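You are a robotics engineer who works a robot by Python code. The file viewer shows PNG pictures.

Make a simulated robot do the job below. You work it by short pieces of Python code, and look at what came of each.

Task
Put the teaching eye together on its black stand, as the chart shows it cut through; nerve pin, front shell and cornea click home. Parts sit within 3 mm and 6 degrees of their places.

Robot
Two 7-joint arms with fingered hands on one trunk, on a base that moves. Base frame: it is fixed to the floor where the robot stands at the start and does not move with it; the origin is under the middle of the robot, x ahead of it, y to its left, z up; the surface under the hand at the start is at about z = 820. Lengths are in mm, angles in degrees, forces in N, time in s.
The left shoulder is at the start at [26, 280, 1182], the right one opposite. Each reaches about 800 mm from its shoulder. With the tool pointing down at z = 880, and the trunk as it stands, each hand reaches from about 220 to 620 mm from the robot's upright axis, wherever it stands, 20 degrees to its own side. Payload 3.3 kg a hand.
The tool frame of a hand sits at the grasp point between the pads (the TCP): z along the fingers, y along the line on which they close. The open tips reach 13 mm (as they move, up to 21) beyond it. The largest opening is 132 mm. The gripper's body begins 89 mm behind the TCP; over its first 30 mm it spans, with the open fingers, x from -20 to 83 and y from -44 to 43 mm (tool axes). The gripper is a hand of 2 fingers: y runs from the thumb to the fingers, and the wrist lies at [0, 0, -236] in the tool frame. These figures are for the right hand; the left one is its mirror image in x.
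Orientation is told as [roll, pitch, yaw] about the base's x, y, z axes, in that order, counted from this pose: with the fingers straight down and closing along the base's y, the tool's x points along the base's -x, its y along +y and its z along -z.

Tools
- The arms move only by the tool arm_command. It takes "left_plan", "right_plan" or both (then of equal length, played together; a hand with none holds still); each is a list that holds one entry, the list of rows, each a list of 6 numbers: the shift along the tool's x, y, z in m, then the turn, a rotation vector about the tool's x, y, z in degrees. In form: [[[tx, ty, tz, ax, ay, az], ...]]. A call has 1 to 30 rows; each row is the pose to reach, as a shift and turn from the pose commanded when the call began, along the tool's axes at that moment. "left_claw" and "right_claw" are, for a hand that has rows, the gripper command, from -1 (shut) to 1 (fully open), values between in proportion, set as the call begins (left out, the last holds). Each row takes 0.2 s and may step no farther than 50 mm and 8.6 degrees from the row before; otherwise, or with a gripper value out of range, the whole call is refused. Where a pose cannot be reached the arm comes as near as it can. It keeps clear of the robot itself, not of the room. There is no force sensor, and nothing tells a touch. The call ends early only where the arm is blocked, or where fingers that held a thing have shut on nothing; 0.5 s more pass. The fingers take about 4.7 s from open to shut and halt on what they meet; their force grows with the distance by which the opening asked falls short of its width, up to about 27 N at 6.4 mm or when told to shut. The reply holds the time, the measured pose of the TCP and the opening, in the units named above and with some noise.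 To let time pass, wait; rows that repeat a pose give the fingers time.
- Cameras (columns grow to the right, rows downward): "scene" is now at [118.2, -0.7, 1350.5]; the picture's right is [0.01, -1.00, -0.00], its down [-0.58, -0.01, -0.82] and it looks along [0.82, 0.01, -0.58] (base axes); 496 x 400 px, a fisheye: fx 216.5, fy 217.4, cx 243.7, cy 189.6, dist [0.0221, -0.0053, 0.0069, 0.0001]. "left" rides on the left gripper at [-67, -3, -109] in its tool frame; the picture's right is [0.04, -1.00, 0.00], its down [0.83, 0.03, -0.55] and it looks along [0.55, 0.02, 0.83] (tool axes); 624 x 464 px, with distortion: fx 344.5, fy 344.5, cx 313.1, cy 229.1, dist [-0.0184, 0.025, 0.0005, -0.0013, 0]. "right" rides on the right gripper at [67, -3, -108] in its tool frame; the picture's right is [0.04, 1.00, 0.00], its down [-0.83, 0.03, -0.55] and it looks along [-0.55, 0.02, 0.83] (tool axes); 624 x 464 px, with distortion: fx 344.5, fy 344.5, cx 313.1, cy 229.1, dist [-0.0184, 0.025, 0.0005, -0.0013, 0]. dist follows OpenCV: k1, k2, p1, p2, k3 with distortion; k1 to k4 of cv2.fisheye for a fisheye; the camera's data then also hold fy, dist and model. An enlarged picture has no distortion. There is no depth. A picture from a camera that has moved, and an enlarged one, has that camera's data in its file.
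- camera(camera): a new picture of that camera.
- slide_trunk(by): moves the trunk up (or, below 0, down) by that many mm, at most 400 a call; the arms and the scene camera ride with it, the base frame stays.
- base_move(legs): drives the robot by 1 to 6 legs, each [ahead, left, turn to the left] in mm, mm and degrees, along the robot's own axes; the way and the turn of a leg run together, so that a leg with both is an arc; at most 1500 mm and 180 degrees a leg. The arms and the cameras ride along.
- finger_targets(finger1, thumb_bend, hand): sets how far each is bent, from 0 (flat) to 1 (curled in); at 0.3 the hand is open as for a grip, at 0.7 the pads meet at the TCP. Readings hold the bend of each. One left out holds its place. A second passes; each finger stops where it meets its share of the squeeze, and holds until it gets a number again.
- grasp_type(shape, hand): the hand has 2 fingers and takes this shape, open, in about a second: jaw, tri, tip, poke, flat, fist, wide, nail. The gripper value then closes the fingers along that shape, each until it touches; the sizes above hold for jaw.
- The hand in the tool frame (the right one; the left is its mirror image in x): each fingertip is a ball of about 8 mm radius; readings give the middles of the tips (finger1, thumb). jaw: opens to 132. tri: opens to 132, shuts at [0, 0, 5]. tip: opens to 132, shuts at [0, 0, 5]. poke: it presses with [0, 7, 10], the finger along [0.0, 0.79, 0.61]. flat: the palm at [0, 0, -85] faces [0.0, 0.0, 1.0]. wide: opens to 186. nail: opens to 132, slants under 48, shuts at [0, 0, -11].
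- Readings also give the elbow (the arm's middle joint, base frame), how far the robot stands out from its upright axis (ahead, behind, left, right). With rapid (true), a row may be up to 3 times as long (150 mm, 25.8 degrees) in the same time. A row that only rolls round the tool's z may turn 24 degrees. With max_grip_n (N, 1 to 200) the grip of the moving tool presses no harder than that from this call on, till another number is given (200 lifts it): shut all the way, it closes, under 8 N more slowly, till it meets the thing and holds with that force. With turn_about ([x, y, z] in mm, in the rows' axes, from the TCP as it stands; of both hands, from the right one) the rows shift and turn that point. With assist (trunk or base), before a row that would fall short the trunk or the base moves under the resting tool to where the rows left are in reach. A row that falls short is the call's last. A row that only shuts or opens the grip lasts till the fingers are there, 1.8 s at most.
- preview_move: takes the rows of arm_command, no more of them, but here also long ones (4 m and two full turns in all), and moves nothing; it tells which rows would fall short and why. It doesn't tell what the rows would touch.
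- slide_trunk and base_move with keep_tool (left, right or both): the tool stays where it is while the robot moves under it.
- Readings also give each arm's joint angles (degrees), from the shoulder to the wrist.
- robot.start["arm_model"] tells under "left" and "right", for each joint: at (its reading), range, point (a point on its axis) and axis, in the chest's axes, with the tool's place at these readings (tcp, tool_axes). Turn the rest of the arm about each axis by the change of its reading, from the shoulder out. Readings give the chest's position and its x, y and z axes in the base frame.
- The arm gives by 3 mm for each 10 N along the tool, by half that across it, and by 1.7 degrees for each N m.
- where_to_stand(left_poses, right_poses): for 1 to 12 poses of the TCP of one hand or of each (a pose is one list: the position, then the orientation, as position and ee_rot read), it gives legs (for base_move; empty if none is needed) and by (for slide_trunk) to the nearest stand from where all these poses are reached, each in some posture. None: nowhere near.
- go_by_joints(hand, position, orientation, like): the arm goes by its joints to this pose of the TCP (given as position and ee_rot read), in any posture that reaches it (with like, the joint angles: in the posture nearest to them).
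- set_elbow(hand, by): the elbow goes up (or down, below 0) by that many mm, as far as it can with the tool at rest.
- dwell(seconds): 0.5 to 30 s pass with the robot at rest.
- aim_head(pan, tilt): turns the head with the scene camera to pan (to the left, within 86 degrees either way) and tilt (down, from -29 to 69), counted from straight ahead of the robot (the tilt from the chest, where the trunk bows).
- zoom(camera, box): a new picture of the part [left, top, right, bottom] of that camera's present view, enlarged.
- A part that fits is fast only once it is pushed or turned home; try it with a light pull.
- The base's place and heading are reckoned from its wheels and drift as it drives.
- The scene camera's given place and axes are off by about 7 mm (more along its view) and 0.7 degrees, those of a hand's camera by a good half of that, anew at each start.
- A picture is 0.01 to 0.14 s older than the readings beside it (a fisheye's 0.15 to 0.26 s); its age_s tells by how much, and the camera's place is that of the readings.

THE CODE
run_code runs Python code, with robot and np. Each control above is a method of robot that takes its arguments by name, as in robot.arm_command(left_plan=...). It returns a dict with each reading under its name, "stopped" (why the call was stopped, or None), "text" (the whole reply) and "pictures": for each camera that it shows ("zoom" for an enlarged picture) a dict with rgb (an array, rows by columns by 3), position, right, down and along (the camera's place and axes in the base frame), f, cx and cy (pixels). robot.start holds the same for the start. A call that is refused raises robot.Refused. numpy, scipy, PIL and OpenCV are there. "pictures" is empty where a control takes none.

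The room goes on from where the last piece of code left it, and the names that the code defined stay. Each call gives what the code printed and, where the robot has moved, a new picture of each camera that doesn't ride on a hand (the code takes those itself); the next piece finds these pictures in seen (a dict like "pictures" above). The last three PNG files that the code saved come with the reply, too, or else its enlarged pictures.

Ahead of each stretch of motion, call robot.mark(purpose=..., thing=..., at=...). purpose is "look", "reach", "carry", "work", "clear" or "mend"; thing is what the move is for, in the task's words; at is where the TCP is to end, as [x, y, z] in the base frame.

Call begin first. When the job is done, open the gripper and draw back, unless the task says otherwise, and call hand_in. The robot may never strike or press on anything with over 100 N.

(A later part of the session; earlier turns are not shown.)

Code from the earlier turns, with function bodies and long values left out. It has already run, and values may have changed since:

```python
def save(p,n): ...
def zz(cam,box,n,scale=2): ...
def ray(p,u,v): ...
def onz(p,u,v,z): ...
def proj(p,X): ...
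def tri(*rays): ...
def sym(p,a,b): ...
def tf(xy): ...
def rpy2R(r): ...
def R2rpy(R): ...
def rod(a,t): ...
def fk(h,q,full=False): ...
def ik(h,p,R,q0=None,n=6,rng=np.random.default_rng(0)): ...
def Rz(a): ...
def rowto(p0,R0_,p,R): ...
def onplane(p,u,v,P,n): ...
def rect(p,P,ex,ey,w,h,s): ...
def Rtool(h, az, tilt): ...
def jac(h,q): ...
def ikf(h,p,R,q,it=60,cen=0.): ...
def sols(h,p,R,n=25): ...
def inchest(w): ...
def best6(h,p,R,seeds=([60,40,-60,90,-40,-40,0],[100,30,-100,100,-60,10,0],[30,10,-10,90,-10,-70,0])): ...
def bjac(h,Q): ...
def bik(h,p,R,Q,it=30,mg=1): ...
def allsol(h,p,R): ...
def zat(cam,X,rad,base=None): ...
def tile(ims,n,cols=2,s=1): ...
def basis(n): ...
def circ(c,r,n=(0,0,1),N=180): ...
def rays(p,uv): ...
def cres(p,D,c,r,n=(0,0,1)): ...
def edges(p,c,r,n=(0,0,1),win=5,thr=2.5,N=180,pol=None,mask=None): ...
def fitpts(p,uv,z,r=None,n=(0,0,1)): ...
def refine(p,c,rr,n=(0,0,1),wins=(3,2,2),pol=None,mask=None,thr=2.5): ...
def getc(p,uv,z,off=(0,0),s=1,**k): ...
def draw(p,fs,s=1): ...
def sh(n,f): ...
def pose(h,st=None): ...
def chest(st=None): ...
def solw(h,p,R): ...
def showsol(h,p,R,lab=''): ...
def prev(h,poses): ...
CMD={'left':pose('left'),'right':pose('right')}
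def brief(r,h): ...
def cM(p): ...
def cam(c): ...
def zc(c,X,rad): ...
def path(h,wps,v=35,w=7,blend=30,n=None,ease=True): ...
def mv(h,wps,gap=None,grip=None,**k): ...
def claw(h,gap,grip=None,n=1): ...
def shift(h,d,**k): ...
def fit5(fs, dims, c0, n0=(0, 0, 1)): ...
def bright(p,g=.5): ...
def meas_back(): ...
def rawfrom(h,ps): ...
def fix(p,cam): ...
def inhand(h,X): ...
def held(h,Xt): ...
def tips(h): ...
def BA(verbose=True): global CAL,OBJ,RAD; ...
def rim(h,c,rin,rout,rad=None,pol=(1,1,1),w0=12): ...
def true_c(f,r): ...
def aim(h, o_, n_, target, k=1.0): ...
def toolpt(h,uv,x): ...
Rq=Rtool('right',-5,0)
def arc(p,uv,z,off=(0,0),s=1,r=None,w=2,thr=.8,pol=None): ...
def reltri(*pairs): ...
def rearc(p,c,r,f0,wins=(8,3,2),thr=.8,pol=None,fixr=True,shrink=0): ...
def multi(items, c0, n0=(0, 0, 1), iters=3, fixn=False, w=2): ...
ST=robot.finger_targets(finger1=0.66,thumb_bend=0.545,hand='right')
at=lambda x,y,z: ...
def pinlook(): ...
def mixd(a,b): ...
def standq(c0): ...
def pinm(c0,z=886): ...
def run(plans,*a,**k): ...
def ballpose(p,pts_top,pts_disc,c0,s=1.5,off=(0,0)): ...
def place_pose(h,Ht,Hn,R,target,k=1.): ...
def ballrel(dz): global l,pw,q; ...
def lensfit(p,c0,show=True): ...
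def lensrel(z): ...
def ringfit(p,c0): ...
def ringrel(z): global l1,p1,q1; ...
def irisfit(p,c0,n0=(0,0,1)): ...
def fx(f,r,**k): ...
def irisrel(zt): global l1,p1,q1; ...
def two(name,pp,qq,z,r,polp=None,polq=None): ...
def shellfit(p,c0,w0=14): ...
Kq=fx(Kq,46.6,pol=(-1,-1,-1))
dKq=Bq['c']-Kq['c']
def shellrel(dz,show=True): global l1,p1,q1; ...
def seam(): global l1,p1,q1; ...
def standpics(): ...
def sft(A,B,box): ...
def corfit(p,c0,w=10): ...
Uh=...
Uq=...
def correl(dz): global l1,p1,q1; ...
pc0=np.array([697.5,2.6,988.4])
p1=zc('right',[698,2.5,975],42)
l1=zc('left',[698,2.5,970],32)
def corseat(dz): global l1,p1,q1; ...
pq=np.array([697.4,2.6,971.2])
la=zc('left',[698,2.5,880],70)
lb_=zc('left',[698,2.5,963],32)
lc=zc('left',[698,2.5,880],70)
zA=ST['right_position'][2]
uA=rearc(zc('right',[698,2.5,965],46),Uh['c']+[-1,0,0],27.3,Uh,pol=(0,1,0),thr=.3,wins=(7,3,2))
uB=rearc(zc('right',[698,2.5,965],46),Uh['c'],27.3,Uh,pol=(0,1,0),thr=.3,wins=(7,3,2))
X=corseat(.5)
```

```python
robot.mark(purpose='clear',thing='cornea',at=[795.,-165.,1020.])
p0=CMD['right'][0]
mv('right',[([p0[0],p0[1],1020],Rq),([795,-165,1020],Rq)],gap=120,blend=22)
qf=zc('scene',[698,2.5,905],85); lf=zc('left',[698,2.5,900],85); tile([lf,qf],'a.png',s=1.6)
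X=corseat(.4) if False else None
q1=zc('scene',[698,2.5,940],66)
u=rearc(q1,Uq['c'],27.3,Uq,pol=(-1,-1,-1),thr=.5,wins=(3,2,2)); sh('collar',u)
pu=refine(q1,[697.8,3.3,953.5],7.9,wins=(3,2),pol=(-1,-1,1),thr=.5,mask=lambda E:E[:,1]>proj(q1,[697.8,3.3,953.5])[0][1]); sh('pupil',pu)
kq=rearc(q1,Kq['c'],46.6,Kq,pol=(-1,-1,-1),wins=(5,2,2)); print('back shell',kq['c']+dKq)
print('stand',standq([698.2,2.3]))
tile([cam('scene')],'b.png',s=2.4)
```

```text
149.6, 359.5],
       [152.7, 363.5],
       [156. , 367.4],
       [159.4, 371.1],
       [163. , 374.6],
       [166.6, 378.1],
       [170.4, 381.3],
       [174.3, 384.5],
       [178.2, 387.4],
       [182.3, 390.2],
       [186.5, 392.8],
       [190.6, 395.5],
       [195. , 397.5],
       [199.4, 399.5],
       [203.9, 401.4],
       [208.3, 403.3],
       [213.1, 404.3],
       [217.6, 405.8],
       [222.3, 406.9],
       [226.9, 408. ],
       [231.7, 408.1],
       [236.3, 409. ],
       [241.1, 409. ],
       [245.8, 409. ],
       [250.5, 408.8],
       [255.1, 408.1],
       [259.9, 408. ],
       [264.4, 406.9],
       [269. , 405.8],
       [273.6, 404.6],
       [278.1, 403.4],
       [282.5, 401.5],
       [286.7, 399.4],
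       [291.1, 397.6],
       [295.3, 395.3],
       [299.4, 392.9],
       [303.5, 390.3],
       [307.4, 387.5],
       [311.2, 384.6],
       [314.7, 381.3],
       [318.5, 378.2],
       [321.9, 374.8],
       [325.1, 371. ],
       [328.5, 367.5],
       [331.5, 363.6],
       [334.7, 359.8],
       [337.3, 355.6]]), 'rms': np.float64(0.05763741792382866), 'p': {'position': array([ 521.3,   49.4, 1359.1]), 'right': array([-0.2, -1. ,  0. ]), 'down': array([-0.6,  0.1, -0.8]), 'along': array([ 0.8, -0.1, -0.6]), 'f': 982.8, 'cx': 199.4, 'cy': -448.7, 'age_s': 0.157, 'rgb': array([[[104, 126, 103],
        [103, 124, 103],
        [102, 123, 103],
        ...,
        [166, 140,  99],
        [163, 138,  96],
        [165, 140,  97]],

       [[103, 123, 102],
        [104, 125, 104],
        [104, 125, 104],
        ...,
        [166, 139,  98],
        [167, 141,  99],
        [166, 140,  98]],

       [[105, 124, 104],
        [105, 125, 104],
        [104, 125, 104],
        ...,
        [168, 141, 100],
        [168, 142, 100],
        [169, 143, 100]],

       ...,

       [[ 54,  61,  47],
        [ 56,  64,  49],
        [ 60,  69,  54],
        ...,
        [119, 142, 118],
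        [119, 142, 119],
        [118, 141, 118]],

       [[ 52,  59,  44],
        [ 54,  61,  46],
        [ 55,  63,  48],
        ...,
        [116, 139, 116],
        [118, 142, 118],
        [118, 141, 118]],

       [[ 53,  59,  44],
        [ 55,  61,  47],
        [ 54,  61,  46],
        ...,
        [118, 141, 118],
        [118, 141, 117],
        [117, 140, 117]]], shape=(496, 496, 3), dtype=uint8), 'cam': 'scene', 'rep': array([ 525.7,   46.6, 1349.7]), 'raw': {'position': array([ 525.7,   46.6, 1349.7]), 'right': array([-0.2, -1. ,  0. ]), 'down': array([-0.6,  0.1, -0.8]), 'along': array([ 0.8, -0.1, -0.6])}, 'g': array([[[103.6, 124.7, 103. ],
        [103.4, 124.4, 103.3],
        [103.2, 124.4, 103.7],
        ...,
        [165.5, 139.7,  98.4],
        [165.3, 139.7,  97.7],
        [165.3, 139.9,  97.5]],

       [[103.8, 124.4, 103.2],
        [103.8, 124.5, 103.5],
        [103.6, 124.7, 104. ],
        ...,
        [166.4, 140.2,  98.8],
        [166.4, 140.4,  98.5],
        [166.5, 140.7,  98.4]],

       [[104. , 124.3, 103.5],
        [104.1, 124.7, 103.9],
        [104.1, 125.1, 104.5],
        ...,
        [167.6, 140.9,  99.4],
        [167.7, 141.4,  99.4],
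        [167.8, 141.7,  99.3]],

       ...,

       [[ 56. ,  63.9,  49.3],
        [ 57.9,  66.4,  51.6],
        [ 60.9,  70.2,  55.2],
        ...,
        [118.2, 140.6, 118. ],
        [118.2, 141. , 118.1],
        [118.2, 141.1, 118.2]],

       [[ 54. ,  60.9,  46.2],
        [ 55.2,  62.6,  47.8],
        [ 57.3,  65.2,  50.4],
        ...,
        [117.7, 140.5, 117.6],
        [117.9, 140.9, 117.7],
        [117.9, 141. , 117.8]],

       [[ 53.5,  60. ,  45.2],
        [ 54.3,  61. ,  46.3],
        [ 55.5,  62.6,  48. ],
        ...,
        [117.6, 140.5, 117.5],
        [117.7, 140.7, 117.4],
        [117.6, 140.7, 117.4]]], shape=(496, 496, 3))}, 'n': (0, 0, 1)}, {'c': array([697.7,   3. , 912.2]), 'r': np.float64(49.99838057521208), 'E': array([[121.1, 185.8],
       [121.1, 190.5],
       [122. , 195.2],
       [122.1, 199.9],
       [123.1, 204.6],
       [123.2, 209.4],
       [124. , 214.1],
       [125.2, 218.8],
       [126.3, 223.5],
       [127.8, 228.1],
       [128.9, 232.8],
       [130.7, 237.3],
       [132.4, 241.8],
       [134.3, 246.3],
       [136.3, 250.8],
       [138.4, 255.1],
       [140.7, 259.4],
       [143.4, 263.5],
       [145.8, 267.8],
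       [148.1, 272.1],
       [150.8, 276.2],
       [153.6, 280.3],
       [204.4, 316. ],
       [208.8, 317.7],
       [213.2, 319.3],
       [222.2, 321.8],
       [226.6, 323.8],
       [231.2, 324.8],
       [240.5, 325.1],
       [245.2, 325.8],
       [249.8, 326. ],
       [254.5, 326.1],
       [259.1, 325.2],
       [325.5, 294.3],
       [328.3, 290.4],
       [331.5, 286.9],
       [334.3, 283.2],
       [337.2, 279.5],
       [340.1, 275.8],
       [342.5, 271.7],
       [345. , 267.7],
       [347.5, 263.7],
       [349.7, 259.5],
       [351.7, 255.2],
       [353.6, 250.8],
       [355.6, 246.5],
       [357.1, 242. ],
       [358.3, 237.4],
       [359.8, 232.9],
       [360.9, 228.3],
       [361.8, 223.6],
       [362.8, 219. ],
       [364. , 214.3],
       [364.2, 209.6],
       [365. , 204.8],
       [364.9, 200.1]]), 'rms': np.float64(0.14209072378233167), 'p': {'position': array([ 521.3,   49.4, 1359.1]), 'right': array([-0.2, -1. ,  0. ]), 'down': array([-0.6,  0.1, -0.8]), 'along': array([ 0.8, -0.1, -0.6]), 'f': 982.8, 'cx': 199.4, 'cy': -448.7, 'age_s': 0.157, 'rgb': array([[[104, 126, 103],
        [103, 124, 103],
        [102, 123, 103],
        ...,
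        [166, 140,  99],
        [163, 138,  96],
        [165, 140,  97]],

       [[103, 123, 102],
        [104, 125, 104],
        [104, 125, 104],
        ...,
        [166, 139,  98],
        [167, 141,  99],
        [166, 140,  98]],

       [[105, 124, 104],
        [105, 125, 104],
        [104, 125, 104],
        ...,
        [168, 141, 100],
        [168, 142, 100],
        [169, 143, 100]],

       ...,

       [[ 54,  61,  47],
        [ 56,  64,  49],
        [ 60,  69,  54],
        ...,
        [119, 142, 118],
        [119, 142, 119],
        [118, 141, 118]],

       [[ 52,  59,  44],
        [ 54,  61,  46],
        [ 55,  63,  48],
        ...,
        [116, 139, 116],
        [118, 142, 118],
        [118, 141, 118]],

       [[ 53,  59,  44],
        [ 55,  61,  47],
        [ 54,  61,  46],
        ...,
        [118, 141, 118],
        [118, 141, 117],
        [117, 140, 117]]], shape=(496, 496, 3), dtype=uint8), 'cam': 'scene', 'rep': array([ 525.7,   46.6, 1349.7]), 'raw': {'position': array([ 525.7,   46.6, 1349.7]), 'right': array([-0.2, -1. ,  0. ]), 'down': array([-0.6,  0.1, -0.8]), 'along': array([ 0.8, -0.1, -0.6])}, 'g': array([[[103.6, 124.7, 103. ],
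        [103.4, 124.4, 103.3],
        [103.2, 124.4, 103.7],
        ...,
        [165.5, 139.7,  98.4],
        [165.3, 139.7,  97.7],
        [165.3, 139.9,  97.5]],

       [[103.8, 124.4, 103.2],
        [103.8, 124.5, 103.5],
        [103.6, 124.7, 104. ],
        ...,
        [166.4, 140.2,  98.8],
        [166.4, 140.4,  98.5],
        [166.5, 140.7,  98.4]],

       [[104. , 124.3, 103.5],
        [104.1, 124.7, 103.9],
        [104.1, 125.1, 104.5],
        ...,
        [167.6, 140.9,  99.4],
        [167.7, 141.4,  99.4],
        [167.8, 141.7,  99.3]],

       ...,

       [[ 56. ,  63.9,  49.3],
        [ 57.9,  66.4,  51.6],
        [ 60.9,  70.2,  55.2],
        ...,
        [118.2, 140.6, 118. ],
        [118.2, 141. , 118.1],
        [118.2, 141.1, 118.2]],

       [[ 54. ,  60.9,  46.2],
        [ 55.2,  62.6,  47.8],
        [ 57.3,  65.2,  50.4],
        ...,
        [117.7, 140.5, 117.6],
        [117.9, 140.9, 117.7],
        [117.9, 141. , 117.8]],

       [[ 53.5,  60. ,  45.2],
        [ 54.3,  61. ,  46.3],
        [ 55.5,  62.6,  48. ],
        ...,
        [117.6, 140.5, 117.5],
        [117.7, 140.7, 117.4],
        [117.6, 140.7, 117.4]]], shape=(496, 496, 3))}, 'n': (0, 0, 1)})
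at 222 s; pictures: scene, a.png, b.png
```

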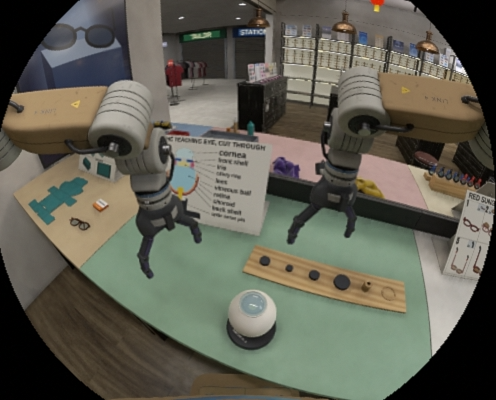

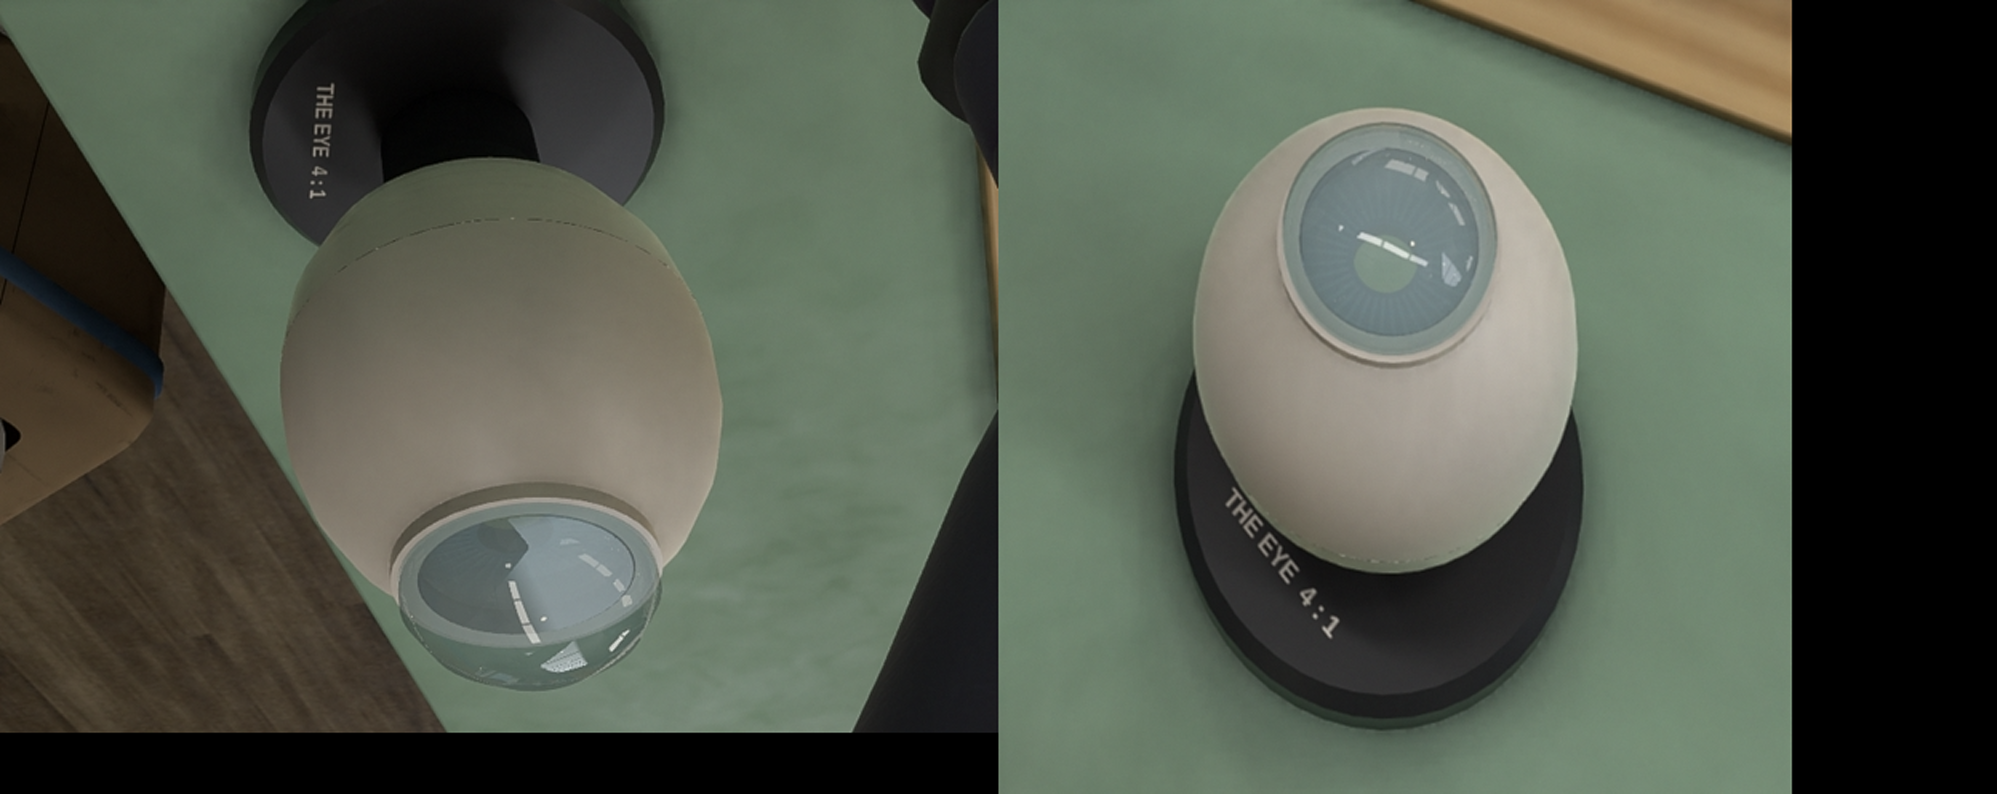

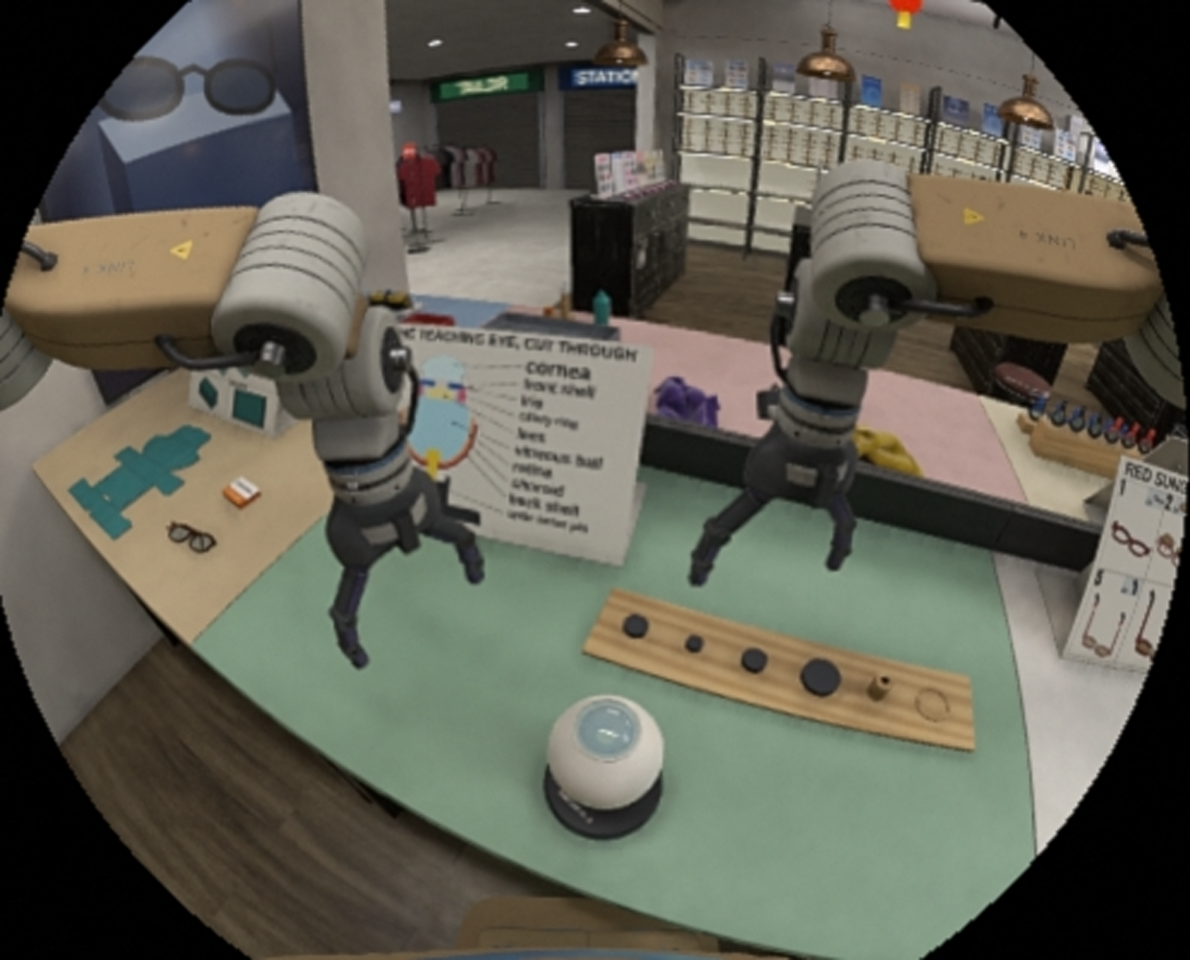

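```python
sh('collar',u); sh('pupil',pu); print('back shell',kq['c']+dKq)
r_=standq([698.2,2.3]); print([np.round(f['c'],1).tolist() for f in r_ if isinstance(f,dict) and 'c' in f])
print(ST['stopped'],ST['right_position'],ST['right_finger_gap'],ST['left_position'],ST['left_finger_gap'])
tile([q1],'a.png')
```

```text
collar [697.8, 3.06, 963.0] r 27.30 n 40 rms 0.04
pupil [697.47, 3.77, 953.5] r 7.88 n 89 rms 0.08
back shell [697.8   2.7 912. ]
stand (scene) [698.29, 2.47, 834.0] r 55.92 n 72 rms 0.06
back rim (scene) [697.95, 2.91, 912.2] r 50.10 n 58 rms 0.14
[[698.3, 2.5, 834.0], [698.0, 2.9, 912.2]]
None [796.3, -162.5, 1020.3] 119.5 [810.4, 152.1, 1000.0] 114.0
at 222 s; pictures: a.png
```

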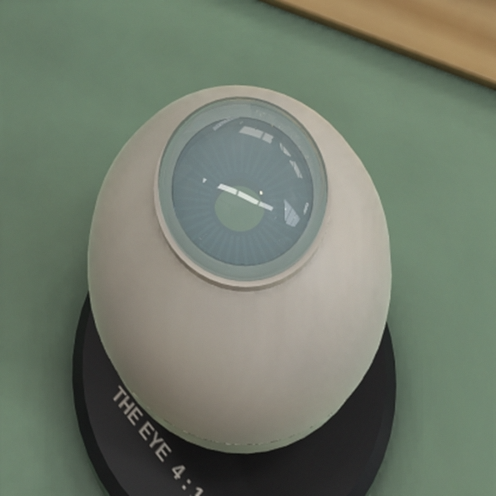

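Request:
hand_in()

```text
Handed in.
```

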